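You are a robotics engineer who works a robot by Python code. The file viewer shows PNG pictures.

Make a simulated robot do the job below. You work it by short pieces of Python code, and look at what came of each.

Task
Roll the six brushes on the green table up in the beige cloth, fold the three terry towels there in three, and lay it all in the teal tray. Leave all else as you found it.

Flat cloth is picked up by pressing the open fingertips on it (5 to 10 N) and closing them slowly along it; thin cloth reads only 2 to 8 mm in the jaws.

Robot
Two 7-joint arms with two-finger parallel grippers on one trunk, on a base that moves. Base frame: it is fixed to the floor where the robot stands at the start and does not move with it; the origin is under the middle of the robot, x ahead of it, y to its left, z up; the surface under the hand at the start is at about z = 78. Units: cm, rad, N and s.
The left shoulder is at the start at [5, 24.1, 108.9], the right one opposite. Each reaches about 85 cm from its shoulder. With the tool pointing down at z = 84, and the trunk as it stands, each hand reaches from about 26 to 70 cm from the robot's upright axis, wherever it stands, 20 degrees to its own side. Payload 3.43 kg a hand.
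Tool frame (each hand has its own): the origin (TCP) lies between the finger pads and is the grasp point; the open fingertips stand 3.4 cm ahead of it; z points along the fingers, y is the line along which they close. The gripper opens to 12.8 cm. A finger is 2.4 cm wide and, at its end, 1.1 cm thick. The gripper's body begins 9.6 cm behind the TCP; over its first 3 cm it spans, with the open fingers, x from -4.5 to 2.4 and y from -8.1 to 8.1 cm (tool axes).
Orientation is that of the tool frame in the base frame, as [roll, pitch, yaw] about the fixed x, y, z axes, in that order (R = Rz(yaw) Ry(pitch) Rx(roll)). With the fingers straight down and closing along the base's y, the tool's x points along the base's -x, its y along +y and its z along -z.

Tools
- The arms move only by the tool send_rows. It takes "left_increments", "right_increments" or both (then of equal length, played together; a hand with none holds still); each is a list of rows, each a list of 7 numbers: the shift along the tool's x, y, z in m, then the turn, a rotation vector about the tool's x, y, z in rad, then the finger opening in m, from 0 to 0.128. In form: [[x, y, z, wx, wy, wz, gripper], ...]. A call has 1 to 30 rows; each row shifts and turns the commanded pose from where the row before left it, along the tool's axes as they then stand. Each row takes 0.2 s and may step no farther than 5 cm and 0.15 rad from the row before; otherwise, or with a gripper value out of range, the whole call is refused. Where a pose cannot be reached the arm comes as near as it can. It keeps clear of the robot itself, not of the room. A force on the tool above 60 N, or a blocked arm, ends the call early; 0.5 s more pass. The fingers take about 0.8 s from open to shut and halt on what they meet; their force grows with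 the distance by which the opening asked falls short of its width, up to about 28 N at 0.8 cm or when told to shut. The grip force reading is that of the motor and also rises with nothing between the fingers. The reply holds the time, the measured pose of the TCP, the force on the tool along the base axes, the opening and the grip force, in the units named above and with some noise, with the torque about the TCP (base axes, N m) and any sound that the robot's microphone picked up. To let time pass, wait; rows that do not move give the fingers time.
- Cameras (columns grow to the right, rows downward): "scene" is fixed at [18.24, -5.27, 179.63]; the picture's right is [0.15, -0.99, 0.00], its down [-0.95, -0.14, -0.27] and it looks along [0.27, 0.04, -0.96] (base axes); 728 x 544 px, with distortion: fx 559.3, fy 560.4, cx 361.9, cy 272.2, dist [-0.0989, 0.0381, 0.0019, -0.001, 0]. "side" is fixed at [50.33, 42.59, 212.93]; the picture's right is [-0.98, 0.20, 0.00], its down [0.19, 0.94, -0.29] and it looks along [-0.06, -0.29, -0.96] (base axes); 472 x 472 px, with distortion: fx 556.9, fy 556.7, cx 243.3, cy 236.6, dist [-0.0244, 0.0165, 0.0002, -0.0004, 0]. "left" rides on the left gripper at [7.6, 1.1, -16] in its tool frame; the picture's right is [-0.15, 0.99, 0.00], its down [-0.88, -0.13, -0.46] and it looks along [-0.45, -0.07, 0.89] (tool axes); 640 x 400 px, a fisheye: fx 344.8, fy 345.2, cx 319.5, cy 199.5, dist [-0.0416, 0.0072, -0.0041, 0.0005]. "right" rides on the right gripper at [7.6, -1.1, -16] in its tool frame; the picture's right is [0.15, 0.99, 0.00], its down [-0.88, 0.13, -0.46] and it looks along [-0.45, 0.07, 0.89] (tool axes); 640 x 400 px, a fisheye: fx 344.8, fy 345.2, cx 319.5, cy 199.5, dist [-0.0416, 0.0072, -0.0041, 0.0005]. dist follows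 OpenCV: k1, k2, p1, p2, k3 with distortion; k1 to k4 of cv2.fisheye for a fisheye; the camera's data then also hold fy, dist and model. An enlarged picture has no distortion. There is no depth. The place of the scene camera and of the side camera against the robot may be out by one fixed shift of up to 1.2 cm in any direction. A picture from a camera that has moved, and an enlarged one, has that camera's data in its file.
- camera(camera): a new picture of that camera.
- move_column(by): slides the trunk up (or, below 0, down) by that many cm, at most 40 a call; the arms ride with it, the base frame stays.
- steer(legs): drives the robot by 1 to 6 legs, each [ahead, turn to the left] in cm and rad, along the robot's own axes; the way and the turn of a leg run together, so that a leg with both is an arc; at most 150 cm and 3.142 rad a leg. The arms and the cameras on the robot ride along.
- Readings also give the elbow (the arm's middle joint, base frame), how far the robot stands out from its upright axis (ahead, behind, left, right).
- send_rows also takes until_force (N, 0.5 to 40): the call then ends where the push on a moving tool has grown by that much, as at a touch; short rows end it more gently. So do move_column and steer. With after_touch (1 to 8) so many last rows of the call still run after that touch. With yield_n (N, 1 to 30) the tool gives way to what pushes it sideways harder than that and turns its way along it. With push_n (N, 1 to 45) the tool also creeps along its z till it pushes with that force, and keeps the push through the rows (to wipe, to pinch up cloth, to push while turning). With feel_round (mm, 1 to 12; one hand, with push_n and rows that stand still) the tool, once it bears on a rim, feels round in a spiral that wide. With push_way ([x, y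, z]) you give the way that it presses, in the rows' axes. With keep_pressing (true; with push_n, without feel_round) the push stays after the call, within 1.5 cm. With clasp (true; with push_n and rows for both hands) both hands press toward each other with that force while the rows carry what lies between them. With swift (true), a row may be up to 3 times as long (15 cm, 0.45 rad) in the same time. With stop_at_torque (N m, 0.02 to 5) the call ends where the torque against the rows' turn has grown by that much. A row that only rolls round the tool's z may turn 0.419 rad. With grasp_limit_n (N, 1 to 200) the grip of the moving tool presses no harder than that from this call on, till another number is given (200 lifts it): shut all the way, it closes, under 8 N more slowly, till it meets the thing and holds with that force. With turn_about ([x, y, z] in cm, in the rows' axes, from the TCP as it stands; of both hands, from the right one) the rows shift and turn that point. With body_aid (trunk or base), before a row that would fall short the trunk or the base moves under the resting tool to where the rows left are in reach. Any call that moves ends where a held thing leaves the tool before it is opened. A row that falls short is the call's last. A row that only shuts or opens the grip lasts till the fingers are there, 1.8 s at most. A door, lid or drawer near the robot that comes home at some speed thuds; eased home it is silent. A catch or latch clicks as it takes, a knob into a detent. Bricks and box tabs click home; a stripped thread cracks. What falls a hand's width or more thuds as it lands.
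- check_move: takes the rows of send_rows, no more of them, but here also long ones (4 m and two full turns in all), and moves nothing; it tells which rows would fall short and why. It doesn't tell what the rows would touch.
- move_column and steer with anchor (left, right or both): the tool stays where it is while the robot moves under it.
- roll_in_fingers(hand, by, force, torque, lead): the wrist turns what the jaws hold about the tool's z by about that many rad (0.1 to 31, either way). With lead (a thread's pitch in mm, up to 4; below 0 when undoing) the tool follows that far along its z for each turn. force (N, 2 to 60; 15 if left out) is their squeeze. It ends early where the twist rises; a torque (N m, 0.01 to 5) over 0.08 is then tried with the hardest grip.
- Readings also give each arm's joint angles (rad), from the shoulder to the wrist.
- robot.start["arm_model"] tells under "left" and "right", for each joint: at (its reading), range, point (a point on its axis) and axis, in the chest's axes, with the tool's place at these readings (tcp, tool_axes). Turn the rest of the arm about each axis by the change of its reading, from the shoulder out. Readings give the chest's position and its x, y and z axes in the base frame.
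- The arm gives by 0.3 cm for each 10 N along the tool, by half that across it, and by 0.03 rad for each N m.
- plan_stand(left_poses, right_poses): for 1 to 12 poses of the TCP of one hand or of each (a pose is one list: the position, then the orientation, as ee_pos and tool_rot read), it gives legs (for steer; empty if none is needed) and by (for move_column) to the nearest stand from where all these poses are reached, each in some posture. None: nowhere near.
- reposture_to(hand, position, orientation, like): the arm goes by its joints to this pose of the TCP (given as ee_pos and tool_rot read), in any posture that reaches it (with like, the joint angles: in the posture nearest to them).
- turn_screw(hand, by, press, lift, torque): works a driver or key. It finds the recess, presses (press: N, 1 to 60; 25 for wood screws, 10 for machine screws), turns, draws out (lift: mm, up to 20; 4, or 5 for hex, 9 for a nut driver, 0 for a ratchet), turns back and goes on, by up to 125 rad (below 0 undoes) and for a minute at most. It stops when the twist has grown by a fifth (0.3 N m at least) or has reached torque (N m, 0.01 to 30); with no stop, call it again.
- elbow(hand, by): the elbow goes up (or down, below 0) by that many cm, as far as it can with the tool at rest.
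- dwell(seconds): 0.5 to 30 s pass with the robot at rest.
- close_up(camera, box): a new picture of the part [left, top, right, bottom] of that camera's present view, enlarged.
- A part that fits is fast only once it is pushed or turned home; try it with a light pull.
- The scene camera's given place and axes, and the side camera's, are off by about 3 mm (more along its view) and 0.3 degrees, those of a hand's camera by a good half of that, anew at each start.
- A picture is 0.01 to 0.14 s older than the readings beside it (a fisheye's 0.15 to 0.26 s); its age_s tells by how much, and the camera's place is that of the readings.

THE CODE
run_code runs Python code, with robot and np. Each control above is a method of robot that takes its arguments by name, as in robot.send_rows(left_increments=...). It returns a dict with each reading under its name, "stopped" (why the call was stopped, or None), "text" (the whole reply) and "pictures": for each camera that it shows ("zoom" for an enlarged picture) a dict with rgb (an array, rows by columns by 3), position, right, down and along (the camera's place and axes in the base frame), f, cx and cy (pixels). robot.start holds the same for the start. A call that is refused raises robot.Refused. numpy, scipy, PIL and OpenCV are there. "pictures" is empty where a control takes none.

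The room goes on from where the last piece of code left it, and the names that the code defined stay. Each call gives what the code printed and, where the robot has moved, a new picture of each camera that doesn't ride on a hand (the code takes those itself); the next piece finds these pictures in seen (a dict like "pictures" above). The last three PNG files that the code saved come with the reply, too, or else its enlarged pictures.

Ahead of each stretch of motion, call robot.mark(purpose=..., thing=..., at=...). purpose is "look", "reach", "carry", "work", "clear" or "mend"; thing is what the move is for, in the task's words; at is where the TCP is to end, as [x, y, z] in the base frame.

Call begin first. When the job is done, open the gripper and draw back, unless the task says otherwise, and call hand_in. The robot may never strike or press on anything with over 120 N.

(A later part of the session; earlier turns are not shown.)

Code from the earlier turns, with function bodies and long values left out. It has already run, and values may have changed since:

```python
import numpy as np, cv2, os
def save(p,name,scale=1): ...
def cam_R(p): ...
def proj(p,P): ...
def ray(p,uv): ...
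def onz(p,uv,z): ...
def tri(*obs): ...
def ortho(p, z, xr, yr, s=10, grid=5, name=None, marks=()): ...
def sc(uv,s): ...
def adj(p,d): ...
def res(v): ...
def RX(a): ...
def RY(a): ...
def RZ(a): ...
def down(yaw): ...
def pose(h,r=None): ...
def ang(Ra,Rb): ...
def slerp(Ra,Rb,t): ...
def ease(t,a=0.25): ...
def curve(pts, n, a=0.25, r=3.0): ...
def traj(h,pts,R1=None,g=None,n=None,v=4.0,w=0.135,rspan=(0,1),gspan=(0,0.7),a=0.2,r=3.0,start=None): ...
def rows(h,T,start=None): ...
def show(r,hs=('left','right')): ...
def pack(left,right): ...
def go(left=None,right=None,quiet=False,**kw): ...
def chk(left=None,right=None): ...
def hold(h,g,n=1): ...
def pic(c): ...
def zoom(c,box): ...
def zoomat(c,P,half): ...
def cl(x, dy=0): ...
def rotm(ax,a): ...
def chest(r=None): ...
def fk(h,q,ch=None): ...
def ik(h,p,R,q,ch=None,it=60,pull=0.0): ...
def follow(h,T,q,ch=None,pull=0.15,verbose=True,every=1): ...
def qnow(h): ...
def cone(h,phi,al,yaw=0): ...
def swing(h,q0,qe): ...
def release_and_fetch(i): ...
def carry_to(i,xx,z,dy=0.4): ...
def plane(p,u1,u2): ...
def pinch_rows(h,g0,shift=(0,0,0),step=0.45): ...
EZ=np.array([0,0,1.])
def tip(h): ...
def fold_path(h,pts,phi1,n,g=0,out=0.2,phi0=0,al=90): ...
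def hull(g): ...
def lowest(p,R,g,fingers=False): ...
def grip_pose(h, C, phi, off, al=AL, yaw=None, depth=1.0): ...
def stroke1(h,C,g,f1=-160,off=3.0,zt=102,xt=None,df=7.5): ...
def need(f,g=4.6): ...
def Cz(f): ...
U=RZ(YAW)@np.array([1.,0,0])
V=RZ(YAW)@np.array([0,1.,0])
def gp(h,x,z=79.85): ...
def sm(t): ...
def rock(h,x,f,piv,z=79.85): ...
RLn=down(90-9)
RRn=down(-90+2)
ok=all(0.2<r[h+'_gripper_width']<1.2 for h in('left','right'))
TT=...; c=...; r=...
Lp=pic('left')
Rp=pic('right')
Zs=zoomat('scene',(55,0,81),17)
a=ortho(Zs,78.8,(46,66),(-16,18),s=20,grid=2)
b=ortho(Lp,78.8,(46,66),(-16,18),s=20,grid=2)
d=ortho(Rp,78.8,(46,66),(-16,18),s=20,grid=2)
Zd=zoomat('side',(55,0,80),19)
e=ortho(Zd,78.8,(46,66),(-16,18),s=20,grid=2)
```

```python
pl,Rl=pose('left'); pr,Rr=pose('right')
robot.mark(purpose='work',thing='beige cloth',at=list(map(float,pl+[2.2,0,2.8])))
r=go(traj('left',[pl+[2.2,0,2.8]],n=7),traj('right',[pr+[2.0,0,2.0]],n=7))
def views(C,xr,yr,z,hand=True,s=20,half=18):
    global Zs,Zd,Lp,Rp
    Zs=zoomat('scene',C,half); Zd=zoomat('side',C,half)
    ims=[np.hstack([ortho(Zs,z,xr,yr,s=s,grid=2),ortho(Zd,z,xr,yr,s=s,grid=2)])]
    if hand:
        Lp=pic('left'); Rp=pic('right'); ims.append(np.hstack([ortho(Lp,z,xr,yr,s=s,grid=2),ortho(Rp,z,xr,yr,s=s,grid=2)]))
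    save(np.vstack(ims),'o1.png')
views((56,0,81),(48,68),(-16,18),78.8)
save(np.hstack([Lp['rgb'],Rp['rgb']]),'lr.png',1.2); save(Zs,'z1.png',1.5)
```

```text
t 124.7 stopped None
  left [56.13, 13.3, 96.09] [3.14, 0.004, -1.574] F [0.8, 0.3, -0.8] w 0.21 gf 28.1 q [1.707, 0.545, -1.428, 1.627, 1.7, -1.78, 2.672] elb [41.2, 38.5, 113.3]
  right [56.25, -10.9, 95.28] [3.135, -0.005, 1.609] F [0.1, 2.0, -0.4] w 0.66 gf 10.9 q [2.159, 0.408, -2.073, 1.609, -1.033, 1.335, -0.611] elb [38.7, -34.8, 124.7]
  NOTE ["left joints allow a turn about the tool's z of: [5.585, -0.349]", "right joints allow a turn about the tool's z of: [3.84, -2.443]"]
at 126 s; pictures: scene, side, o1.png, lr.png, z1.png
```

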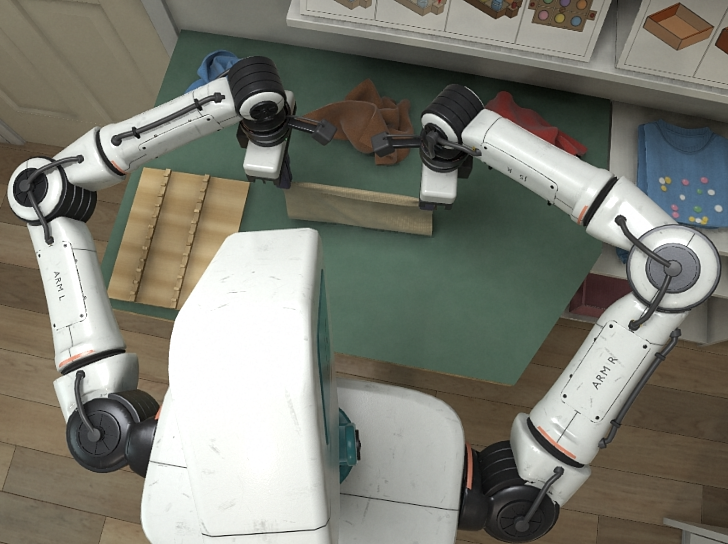

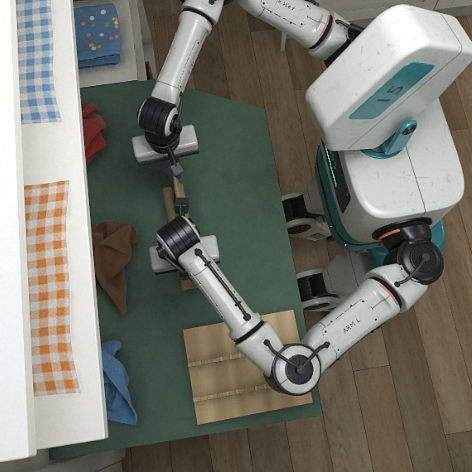

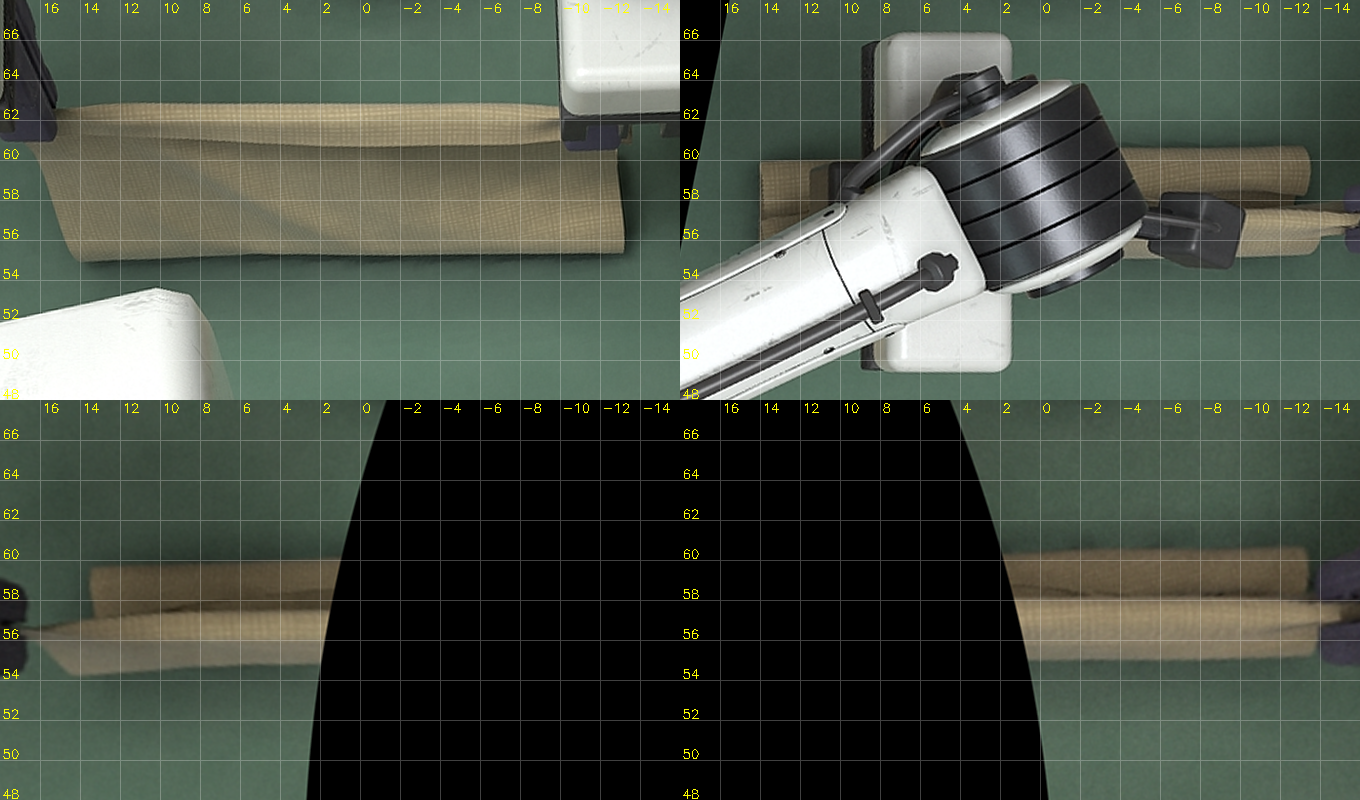

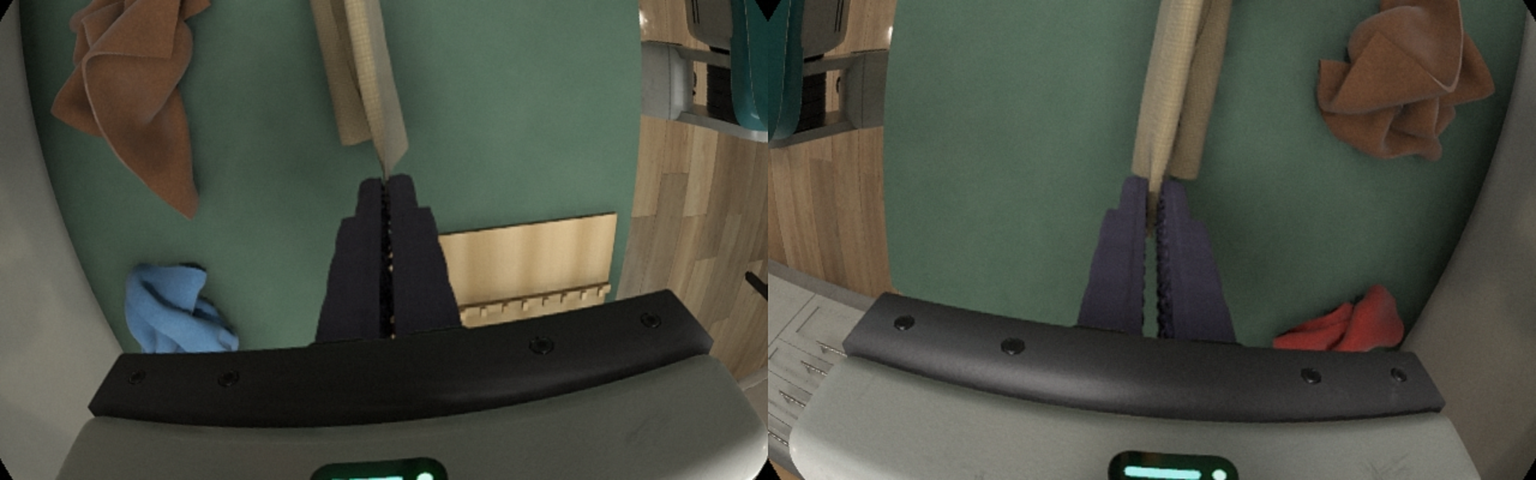

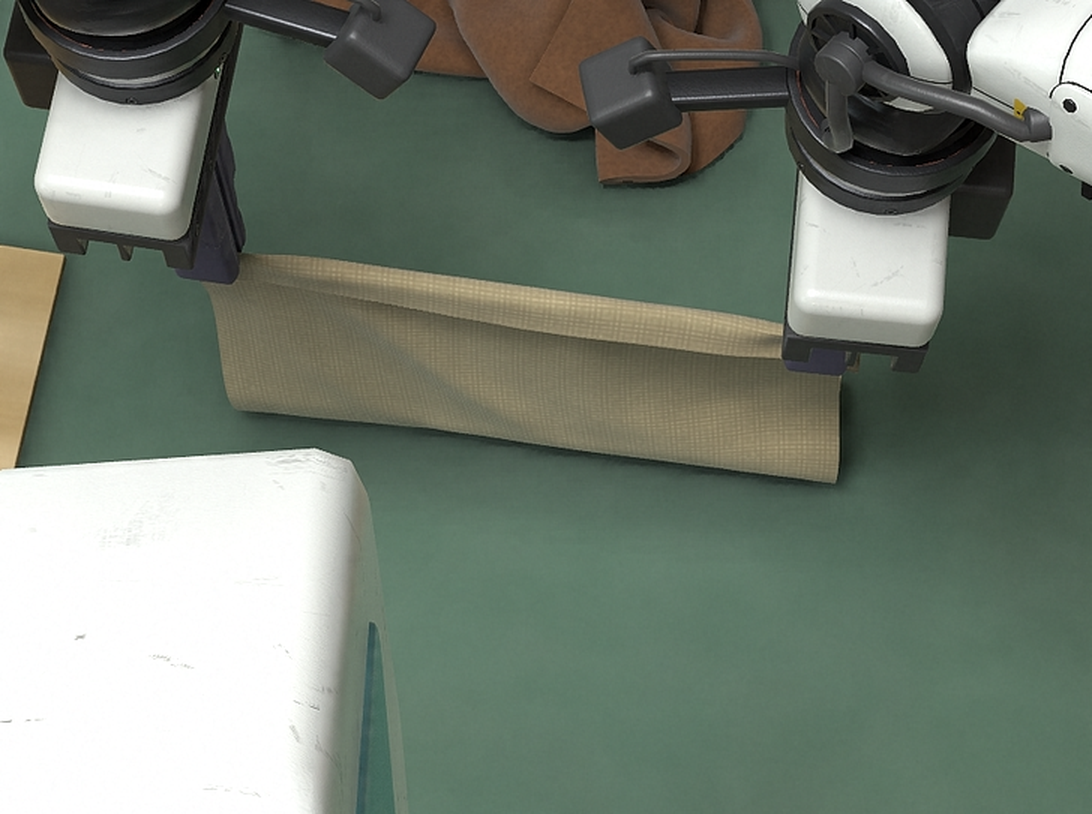

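```python
save(zoomat('side',(57.5,13,80),5),'z1.png',1.6); save(zoomat('side',(57.5,-11,80),5),'z2.png',1.6); save(zoom('left',[230,0,390,160]),'z3.png',1.2)
```

```text
at 126 s; pictures: z1.png, z2.png, z3.png
```

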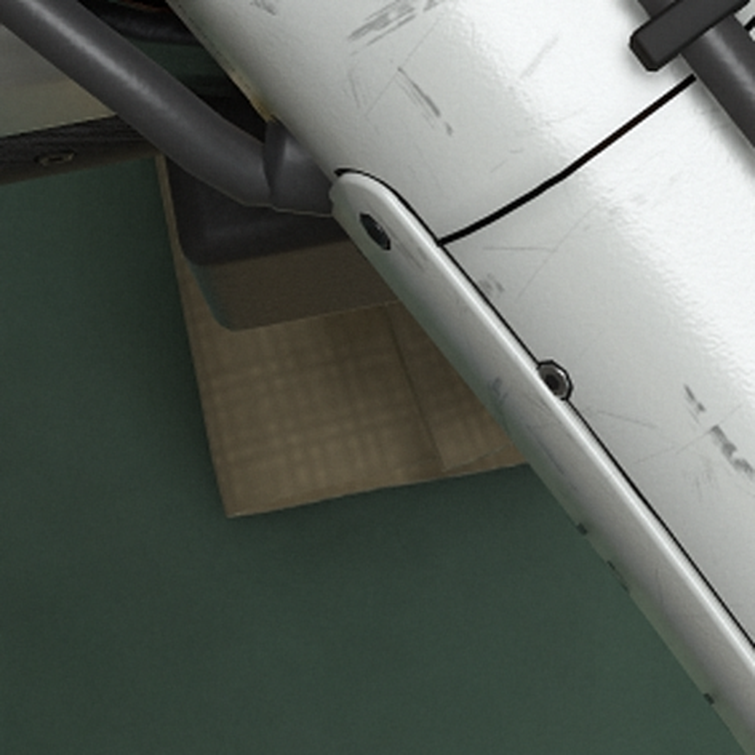

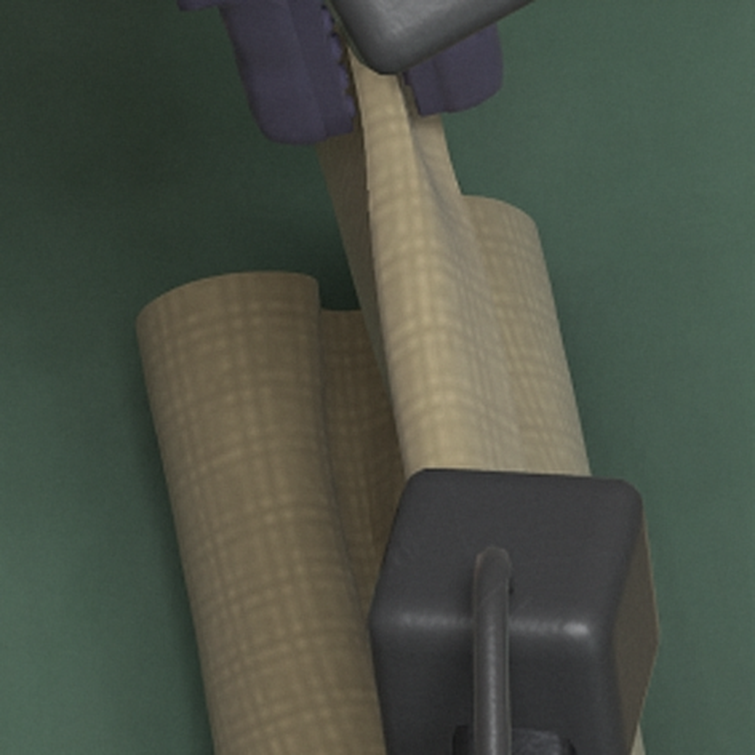

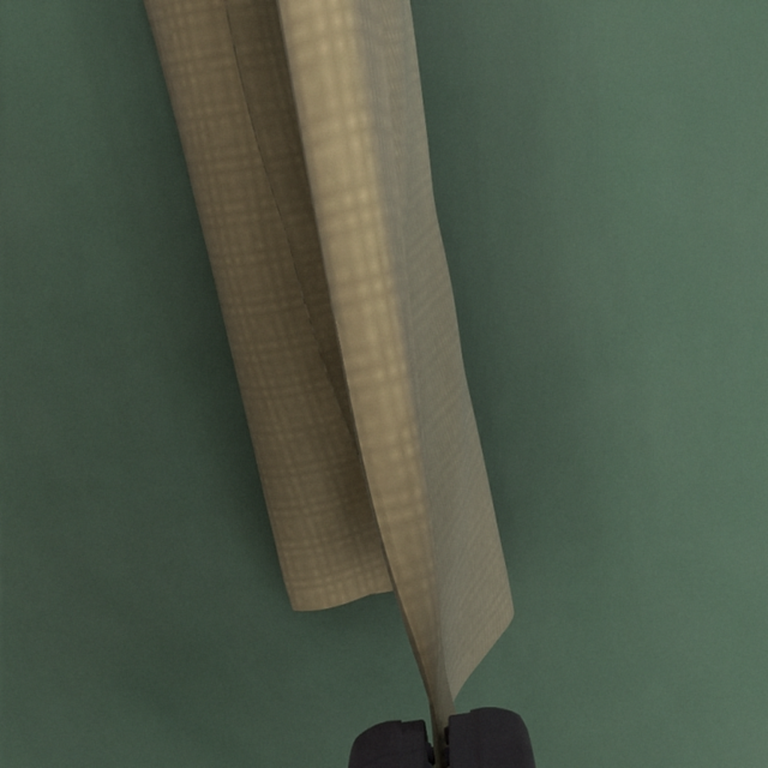

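```python
pl,Rl=pose('left'); pr,Rr=pose('right')
robot.mark(purpose='work',thing='beige cloth',at=list(map(float,pl+[0.3,0,2.2])))
r=go(traj('left',[pl+[0.3,0,2.2]],n=7),traj('right',[pr+[0.3,0,1.9]],n=7))
views((57,0,81),(48,68),(-16,18),79.5)
save(zoomat('side',(58.5,-9,80),7),'z2.png',1.6); save(np.hstack([zoom('left',[230,0,390,160])['rgb'],zoom('right',[270,0,430,160])['rgb']]),'z3.png',1.1)
```

```text
t 128.0 stopped None
  left [56.42, 13.32, 98.25] [3.14, 0.004, -1.574] F [1.0, -0.6, -0.1] w 0.21 gf 28.5 q [1.787, 0.534, -1.473, 1.588, 1.763, -1.777, 2.651] elb [41.0, 38.2, 115.4]
  right [56.6, -10.87, 97.24] [3.135, -0.004, 1.609] F [-2.9, 2.5, -0.1] w 0.66 gf 11.2 q [2.18, 0.403, -2.053, 1.573, -1.011, 1.381, -0.632] elb [38.4, -34.7, 125.2]
  NOTE ["left joints allow a turn about the tool's z of: [5.585, -0.349]", "right joints allow a turn about the tool's z of: [3.84, -2.443]"]
at 128 s; pictures: scene, side, o1.png, z2.png, z3.png
```

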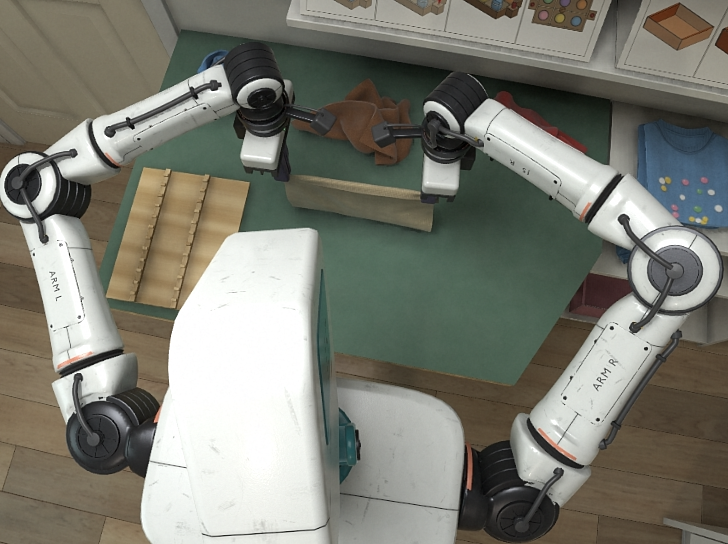

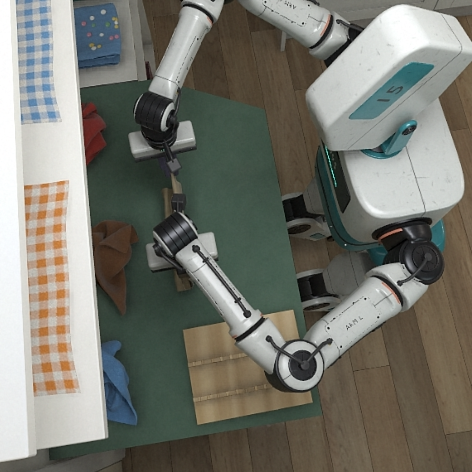

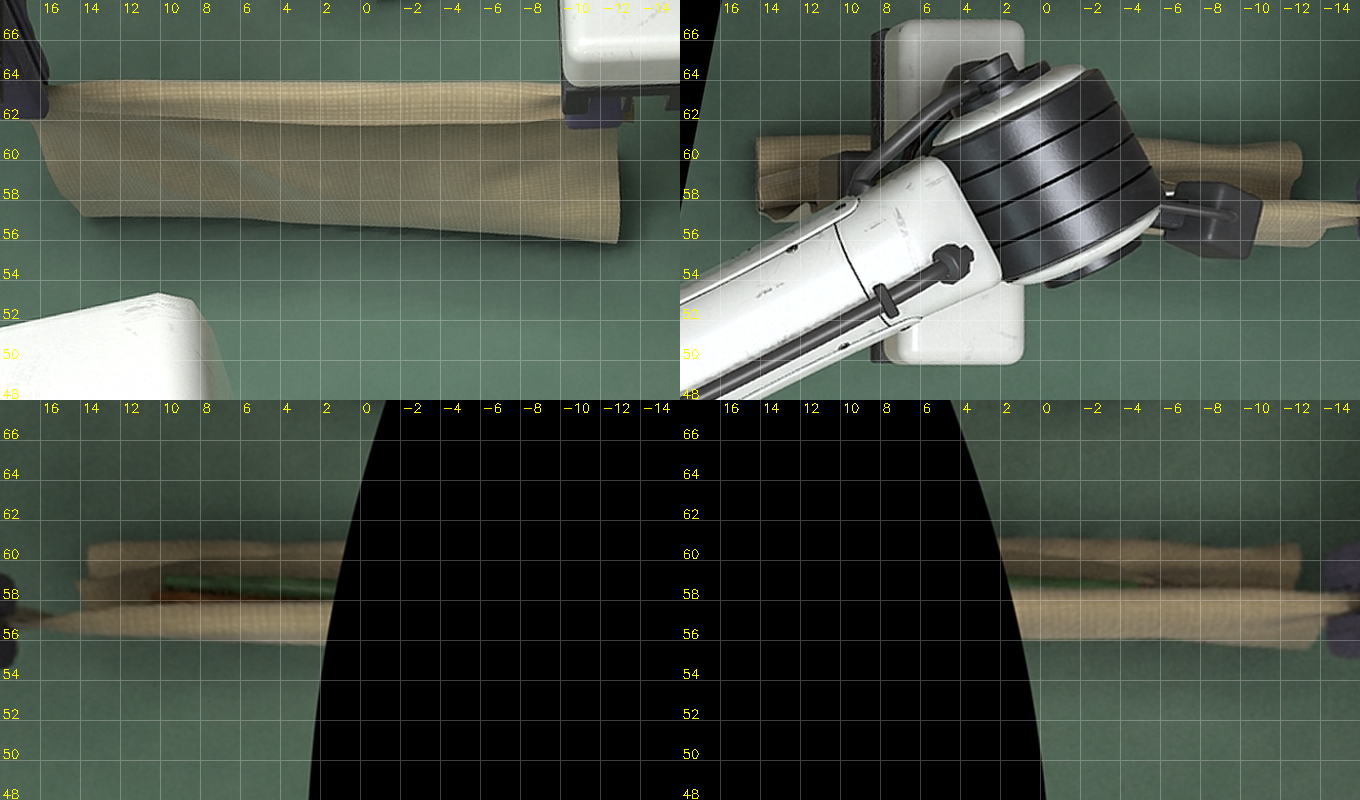

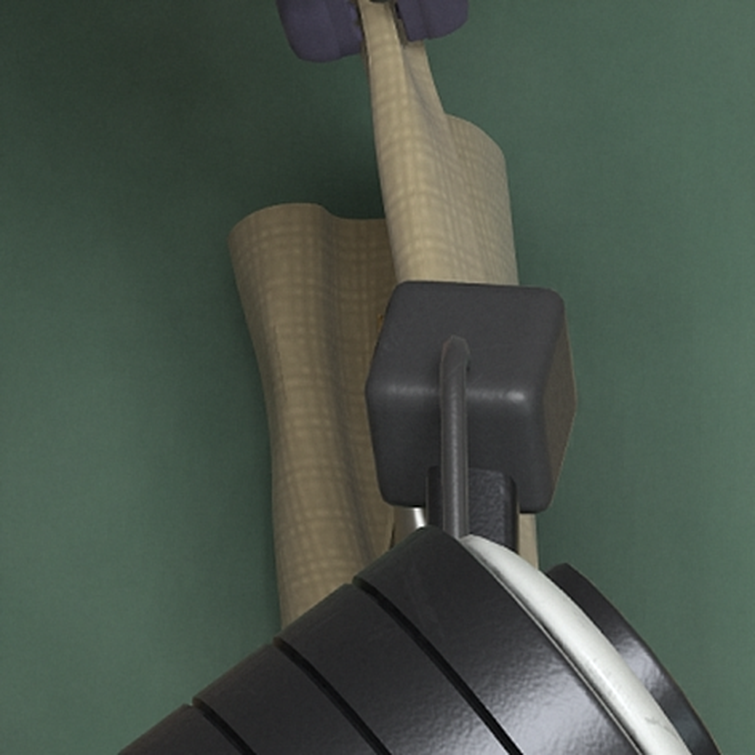

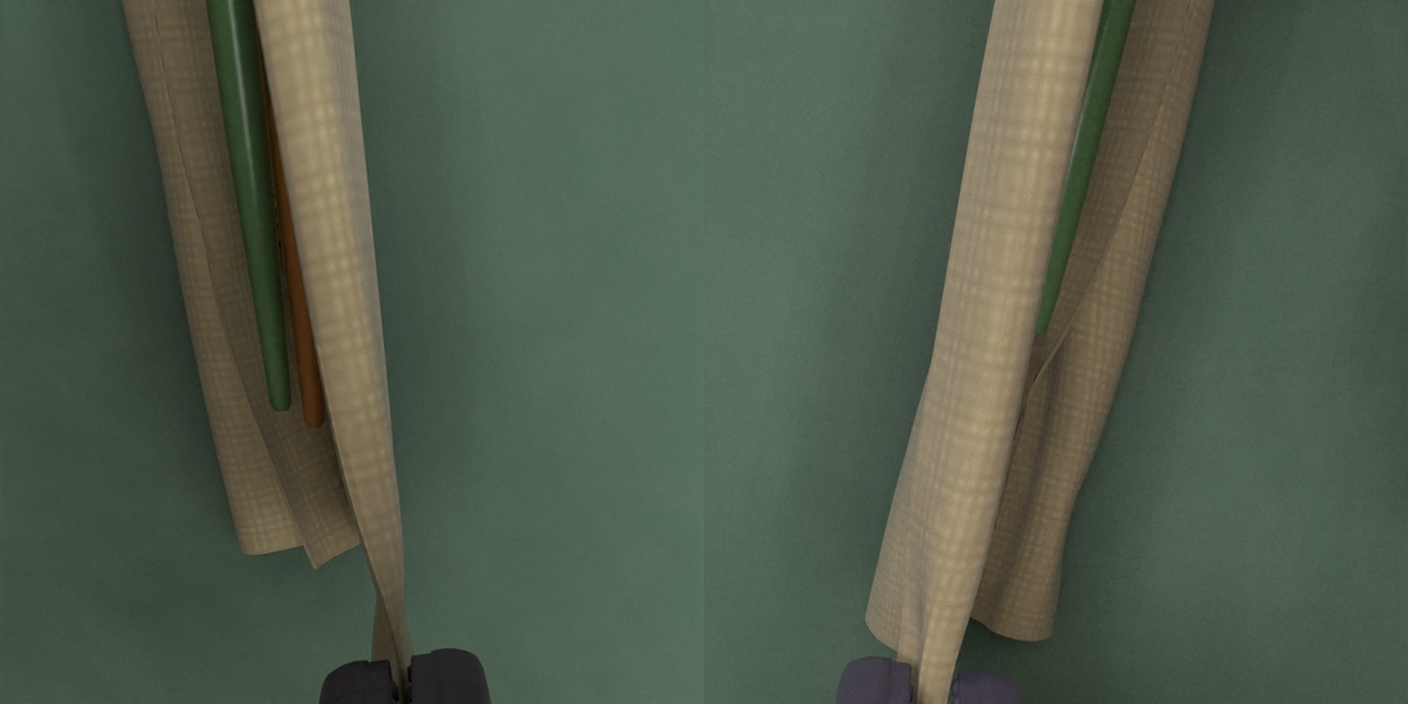

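```python
TT={}
for h,Lf in(('left',13.3),('right',12.5)):
    t0=tip(h); p0,R0=pose(h); piv=np.array([57.4,t0[1],81.1]); T=[]
    th0=np.degrees(np.arctan2(t0[0]-piv[0],t0[2]-piv[2])); L0=np.linalg.norm(t0-piv)
    for t in ease(np.arange(1,17)/16,0.25):
        th=th0+(93-th0)*t; Lr=L0+(Lf-0.9-L0)*sm(t*1.3)
        q=piv+np.array([np.sin(np.radians(th))*Lr,0,np.cos(np.radians(th))*Lr]); R=RY(-18*sm(t))@R0
        T.append((q-3.4*R[:,2],R,0))
    TT[h]=T; print(h,L0.round(1),(T[-1][0]+3.4*T[-1][1][:,2]).round(1)); follow(h,T,qnow(h),every=4)
c=chk(TT['left'],TT['right'])
```

```text
left 13.8 [69.8 13.3 80.5]
0 [56.7 13.3 98.3] [ 1.92  0.53 -1.66  1.58  1.87 -1.66  2.61] err 0.00 0.000 margin 0.34 elb [ 40.  38. 119.] wr [ 57.  13. 122.]
4 [61.9 13.3 97.1] [ 1.93  0.45 -1.76  1.39  1.85 -1.58  2.48] err 0.00 0.000 margin 0.43 elb [ 41.  36. 119.] wr [ 61.  13. 121.]
8 [66.7 13.3 92.1] [ 1.76  0.45 -1.68  1.37  1.59 -1.47  2.49] err 0.00 0.000 margin 0.51 elb [ 42.  36. 115.] wr [ 62.  13. 115.]
12 [68.7 13.3 85.7] [ 1.51  0.47 -1.51  1.42  1.26 -1.42  2.53] err 0.00 0.000 margin 0.47 elb [ 42.  36. 108.] wr [ 62.  13. 108.]
15 [68.7 13.3 83.7] [ 1.37  0.46 -1.37  1.42  1.12 -1.47  2.51] err 0.00 0.000 margin 0.50 elb [ 42.  36. 104.] wr [ 61.  13. 106.]
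right 12.8 [ 69.  -10.9  80.5]
0 [ 56.8 -10.9  97.3] [ 2.07  0.44 -1.89  1.56 -1.13  1.48 -0.58] err 0.00 0.000 margin 0.53 elb [ 40. -36. 122.] wr [ 57. -11. 121.]
4 [ 61.6 -10.9  96.2] [ 1.93  0.4  -1.78  1.4  -1.28  1.53 -0.65] err 0.00 0.000 margin 0.47 elb [ 42. -34. 119.] wr [ 60. -11. 120.]
8 [ 66.1 -10.9  91.5] [ 1.8   0.4  -1.75  1.39 -1.52  1.41 -0.63] err 0.00 0.000 margin 0.60 elb [ 43. -34. 116.] wr [ 61. -11. 115.]
12 [ 67.9 -10.9  85.6] [ 1.65  0.42 -1.73  1.44 -1.76  1.29 -0.55] err 0.00 0.000 margin 0.71 elb [ 43. -35. 111.] wr [ 61. -11. 108.]
15 [ 67.9 -10.9  83.7] [ 1.6   0.43 -1.71  1.44 -1.81  1.28 -0.54] err 0.00 0.000 margin 0.73 elb [ 43. -35. 110.] wr [ 60. -11. 106.]
every row is in reach
at 128 s; pictures: scene, side
```

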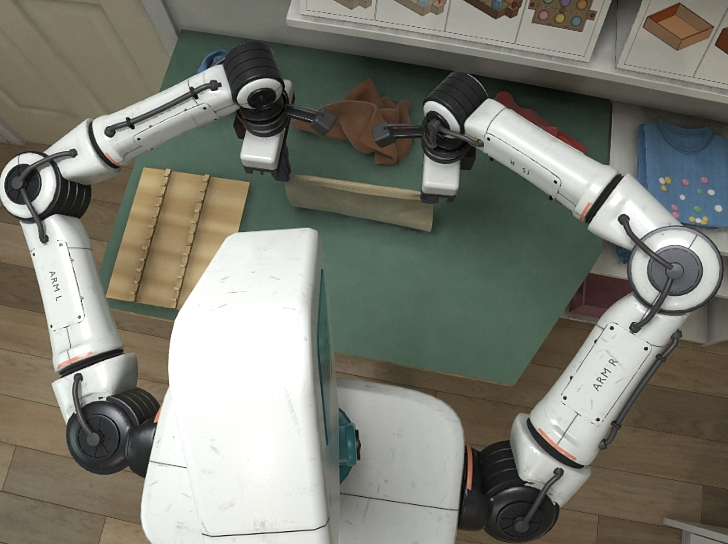

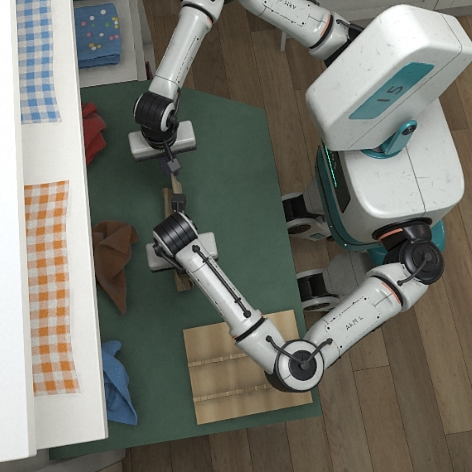

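```python
TT={}
for h,Lf in(('left',13.3),('right',12.5)):
    t0=tip(h); p0,R0=pose(h); piv=np.array([57.4,t0[1],81.1]); T=[]
    th0=np.degrees(np.arctan2(t0[0]-piv[0],t0[2]-piv[2])); L0=np.linalg.norm(t0-piv)
    for t in ease(np.arange(1,17)/16,0.25):
        th=th0+(93-th0)*t; Lr=L0+(Lf-0.9-L0)*sm(t*1.3)
        q=piv+np.array([np.sin(np.radians(th))*Lr,0,np.cos(np.radians(th))*Lr]); R=RY(-17*min(1,t*2))@R0
        T.append((q-3.4*R[:,2],R,0))
    TT[h]=T
c=chk(TT['left'],TT['right'])
if c['text'].startswith('every'):
    robot.mark(purpose='work',thing='beige cloth',at=list(map(float,TT['left'][-1][0])))
    r=go(TT['left'],TT['right'])
    views((61,0,81),(52,74),(-16,18),79.5)
    save(np.hstack([Lp['rgb'],Rp['rgb']]),'lr.png',1.2)
```

```text
every row is in reach
t 131.6 stopped None
  left [68.78, 13.33, 83.68] [-2.85, 0.007, -1.574] F [1.1, -1.4, 0.1] w 0.21 gf 28.0 q [1.557, 0.459, -1.644, 1.393, 1.328, -1.325, 2.541] elb [42.6, 36.1, 108.7]
  right [67.99, -10.92, 83.66] [2.841, 0.007, 1.611] F [0.6, 5.1, 0.9] w 0.59 gf 10.1 q [1.925, 0.288, -2.232, 1.417, -1.389, 0.941, -0.559] elb [42.7, -31.4, 118.6]
  NOTE ["left joints allow a turn about the tool's z of: [5.585, -0.524]", "right joints allow a turn about the tool's z of: [3.665, -2.443]"]
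at 132 s; pictures: scene, side, o1.png, lr.png
```

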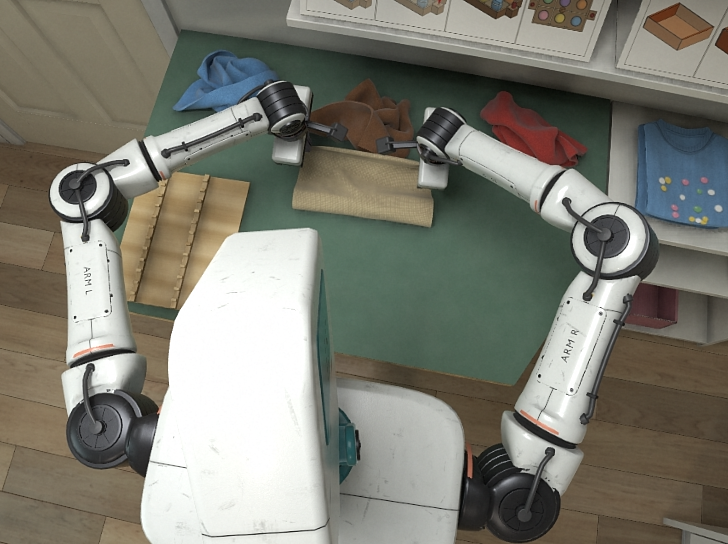

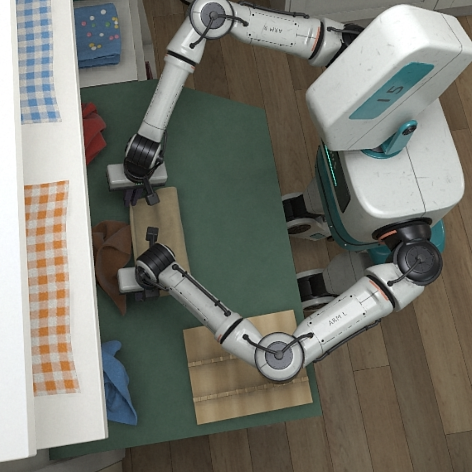

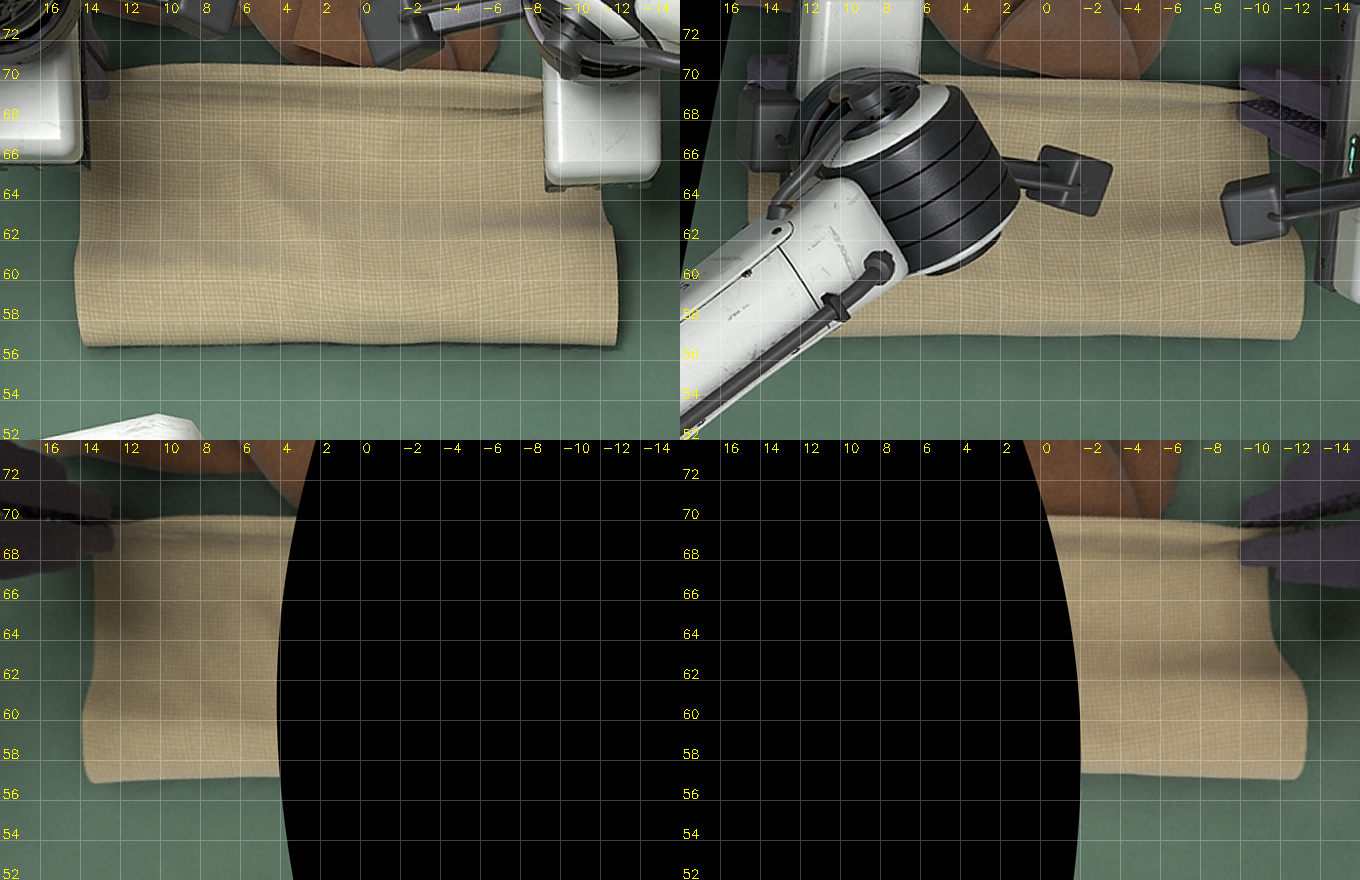

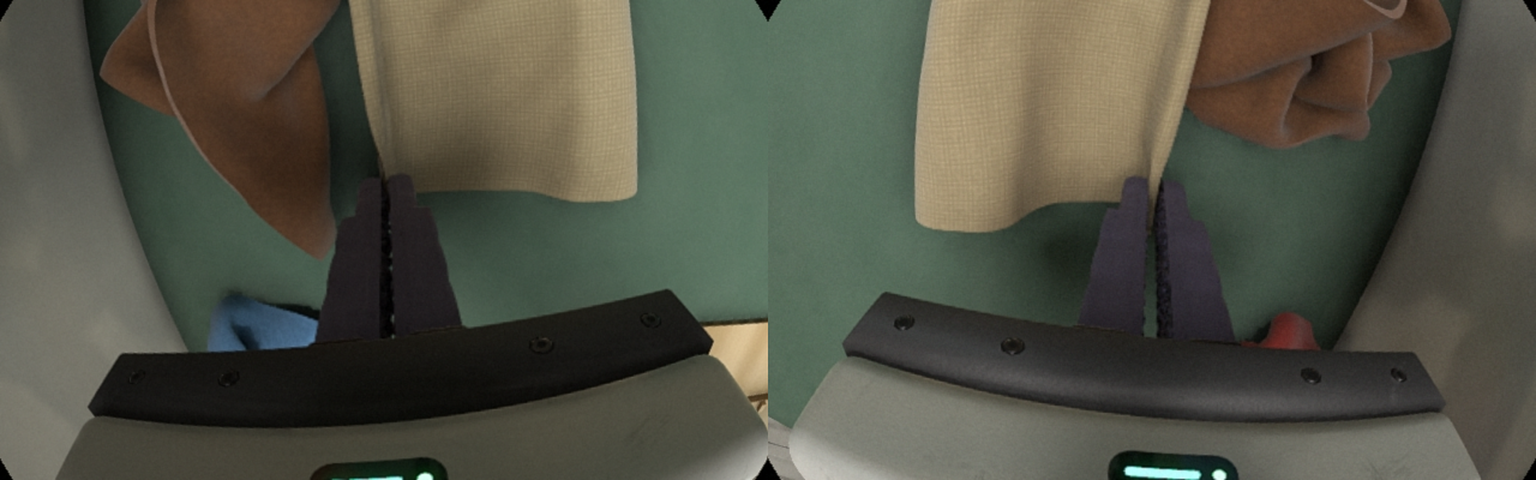

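```python
RRg=down(-90+0.3)
TT={}
p,R=pose('left'); TT['left']=[(p,R,2.6)]*3+traj('left',[p-R[:,2]*5,(60,22,91),(50,27,92)],down(82),3.2,start=(p,R,2.6),r=4,n=13,rspan=(0.2,1))
p,R=pose('right'); TT['right']=[(p,R,2.6)]*3+traj('right',[p-R[:,2]*6,(59.7,-0.5,89.5),(59.7,-0.5,87)],RRg,8.8,start=(p,R,2.6),r=4,n=13,rspan=(0.2,0.9),gspan=(0.3,0.8))
print(np.round([a[0][1]-b[0][1] for a,b in zip(TT['left'],TT['right'])],1))
c=chk(TT['left'],TT['right'])
if c['text'].startswith('every'):
    robot.mark(purpose='reach',thing='beige cloth with the brushes',at=[59.7,-0.5,81.65])
    r=go(TT['left'],TT['right'])
    views((61,0,81),(52,76),(-16,18),79.5)
    save(np.hstack([Lp['rgb'],Rp['rgb']]),'lr.png',1.2); save(zoomat('side',(60,13,80),6),'z1.png',1.6)
```

```text
[24.2 24.2 24.2 24.2 24.2 24.7 25.9 26.6 27.1 27.3 27.3 27.1 26.7 26.6
 27.3 27.5]
every row is in reach
t 135.7 stopped None
  left [49.94, 26.98, 91.97] [-3.135, -0.002, -1.703] F [-0.1, 1.4, -0.3] w 3.01 gf 0.0 q [1.73, 1.054, -1.552, 1.993, 1.703, -1.677, 2.386] elb [30.8, 50.1, 112.0]
  right [59.68, -0.48, 86.94] [3.14, 0.002, 1.578] F [-0.1, 0.5, 2.9] w 8.82 gf 0.1 q [1.911, 0.068, -2.056, 1.271, -1.091, 1.264, -0.534] elb [43.5, -24.5, 118.7]
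  NOTE ["left joints allow a turn about the tool's z of: [5.411, -0.524]", "right joints allow a turn about the tool's z of: [3.84, -2.443]"]
at 136 s; pictures: scene, side, o1.png, lr.png, z1.png
```

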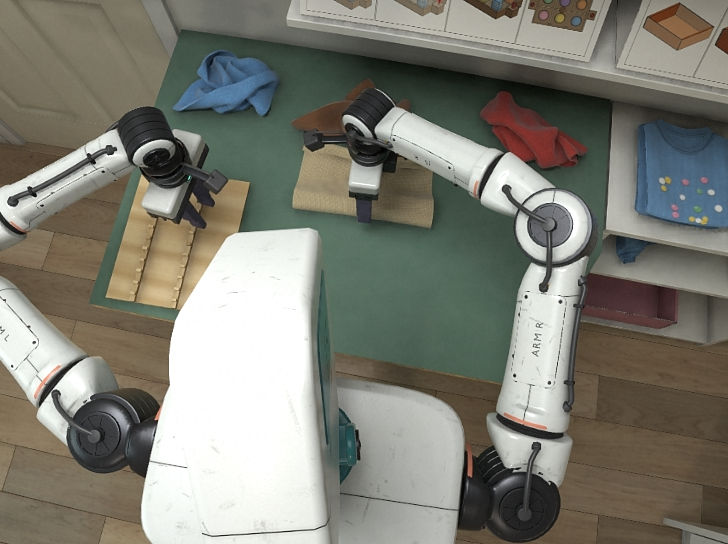

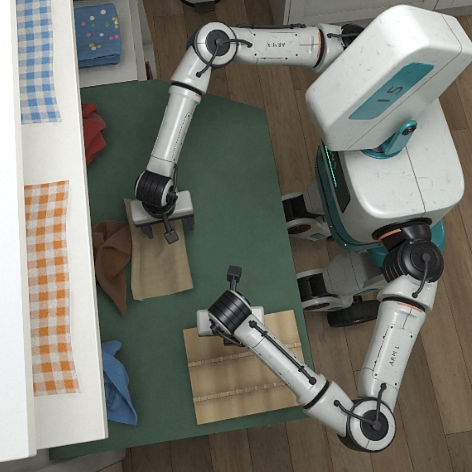

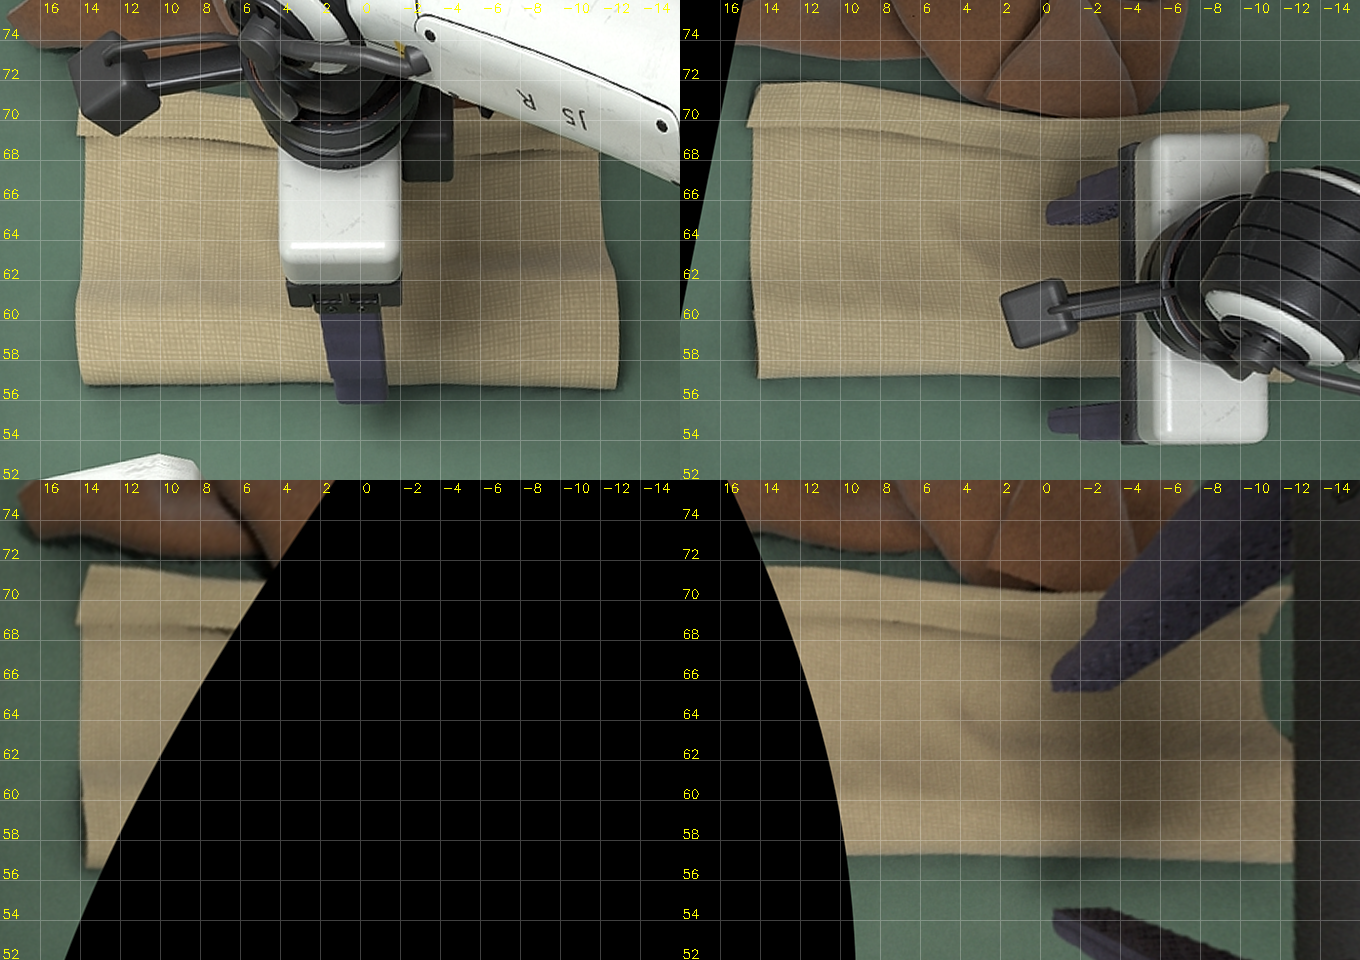

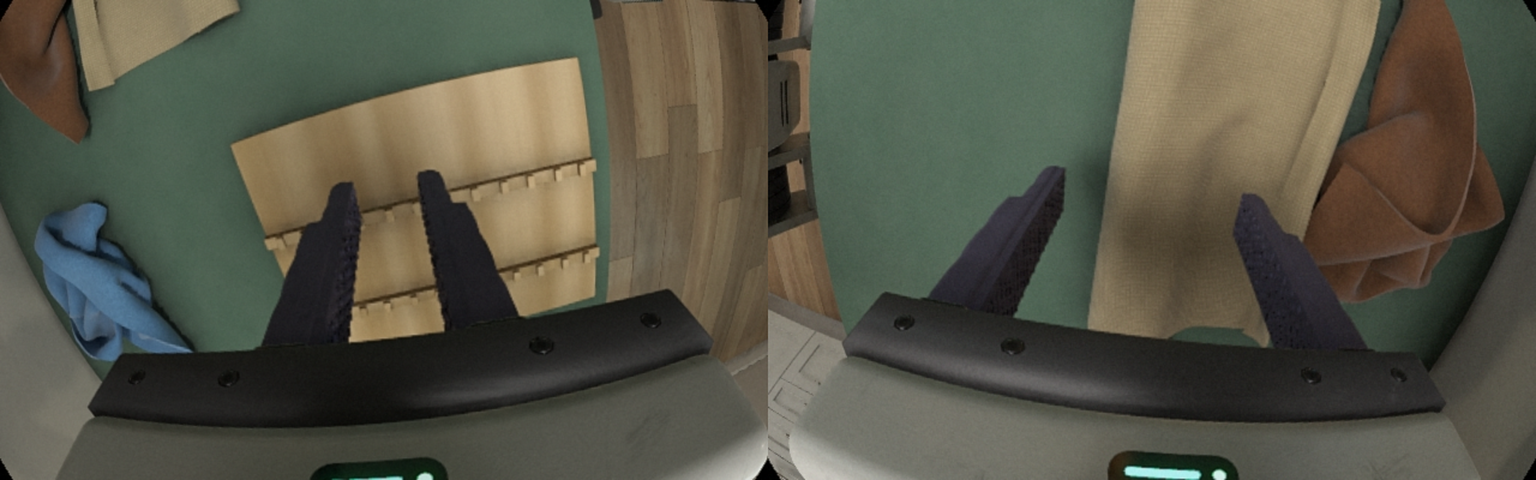

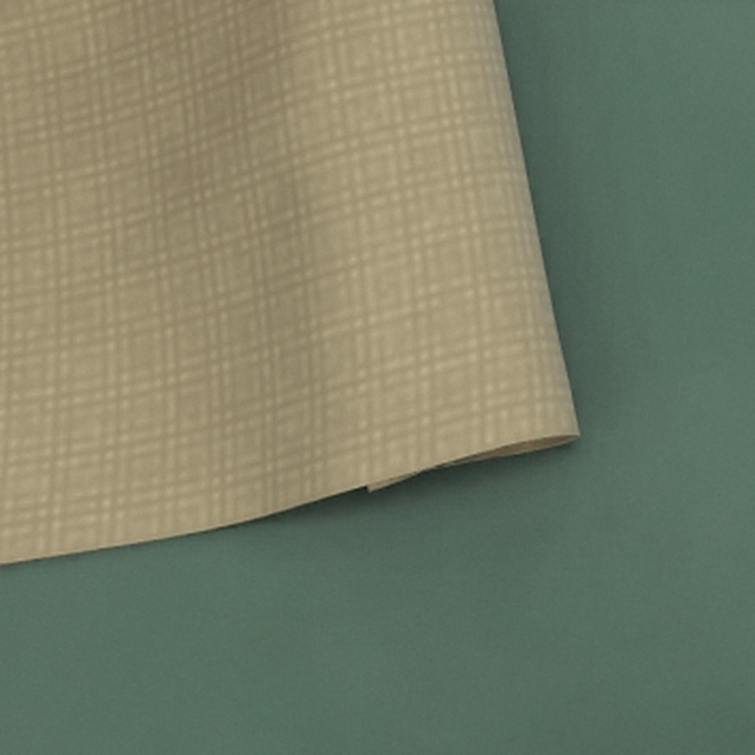

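```python
def sweep(ps,xr,yr,zs,s=10,win=13):
    best=None
    for z in zs:
        ims=[cv2.cvtColor(ortho(p,z,xr,yr,s=s,grid=0),cv2.COLOR_RGB2GRAY).astype(np.float32) for p in ps]
        ims=[cv2.GaussianBlur(i,(0,0),0.8)-cv2.GaussianBlur(i,(0,0),4) for i in ims]
        sc_=0
        for i in range(len(ims)):
            for j in range(i+1,len(ims)):
                a,b=ims[i],ims[j]; f=lambda x:cv2.GaussianBlur(x,(0,0),win/2)
                sc_=sc_+f(a*b)/np.sqrt(f(a*a)*f(b*b)+1e-3)
        if best is None: best=sc_.copy(); H=np.full(sc_.shape,z,np.float32)
        else: m=sc_>best; best[m]=sc_[m]; H[m]=z
    return H,best
def hmap(H,best,lo,hi,thr,xr,yr,s,name):
    c=cv2.applyColorMap(np.uint8(np.clip((H-lo)/(hi-lo),0,1)*255),cv2.COLORMAP_JET)[...,::-1].copy(); c[best<thr]=0
    for x in np.arange(np.ceil(xr[0]/2)*2,xr[1],2): cv2.putText(c,'%g'%x,(2,int((xr[1]-x)*s)),0,0.4,(255,255,255),1)
    for y in np.arange(np.ceil(yr[0]/2)*2,yr[1],2): cv2.putText(c,'%g'%y,(int((yr[1]-y)*s),12),0,0.4,(255,255,255),1)
    if name: save(c,name)
    return c
Zs2=zoomat('scene',(62,5,80),12); Zd2=zoomat('side',(62,5,80),12)
xr,yr=(54,72),(-6,16)
H,b=sweep([Zs2,Zd2],xr,yr,np.arange(77,84,0.1),s=30,win=36)
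c1=hmap(H,b,77.5,82.5,0.15,xr,yr,30,None)
save(np.hstack([c1,ortho(Zd2,79.5,xr,yr,s=30,grid=0)]),'o1.png')
save(zoom('right',[250,0,510,260]),'z1.png',1.5)
```

```text
at 136 s; pictures: o1.png, z1.png
```

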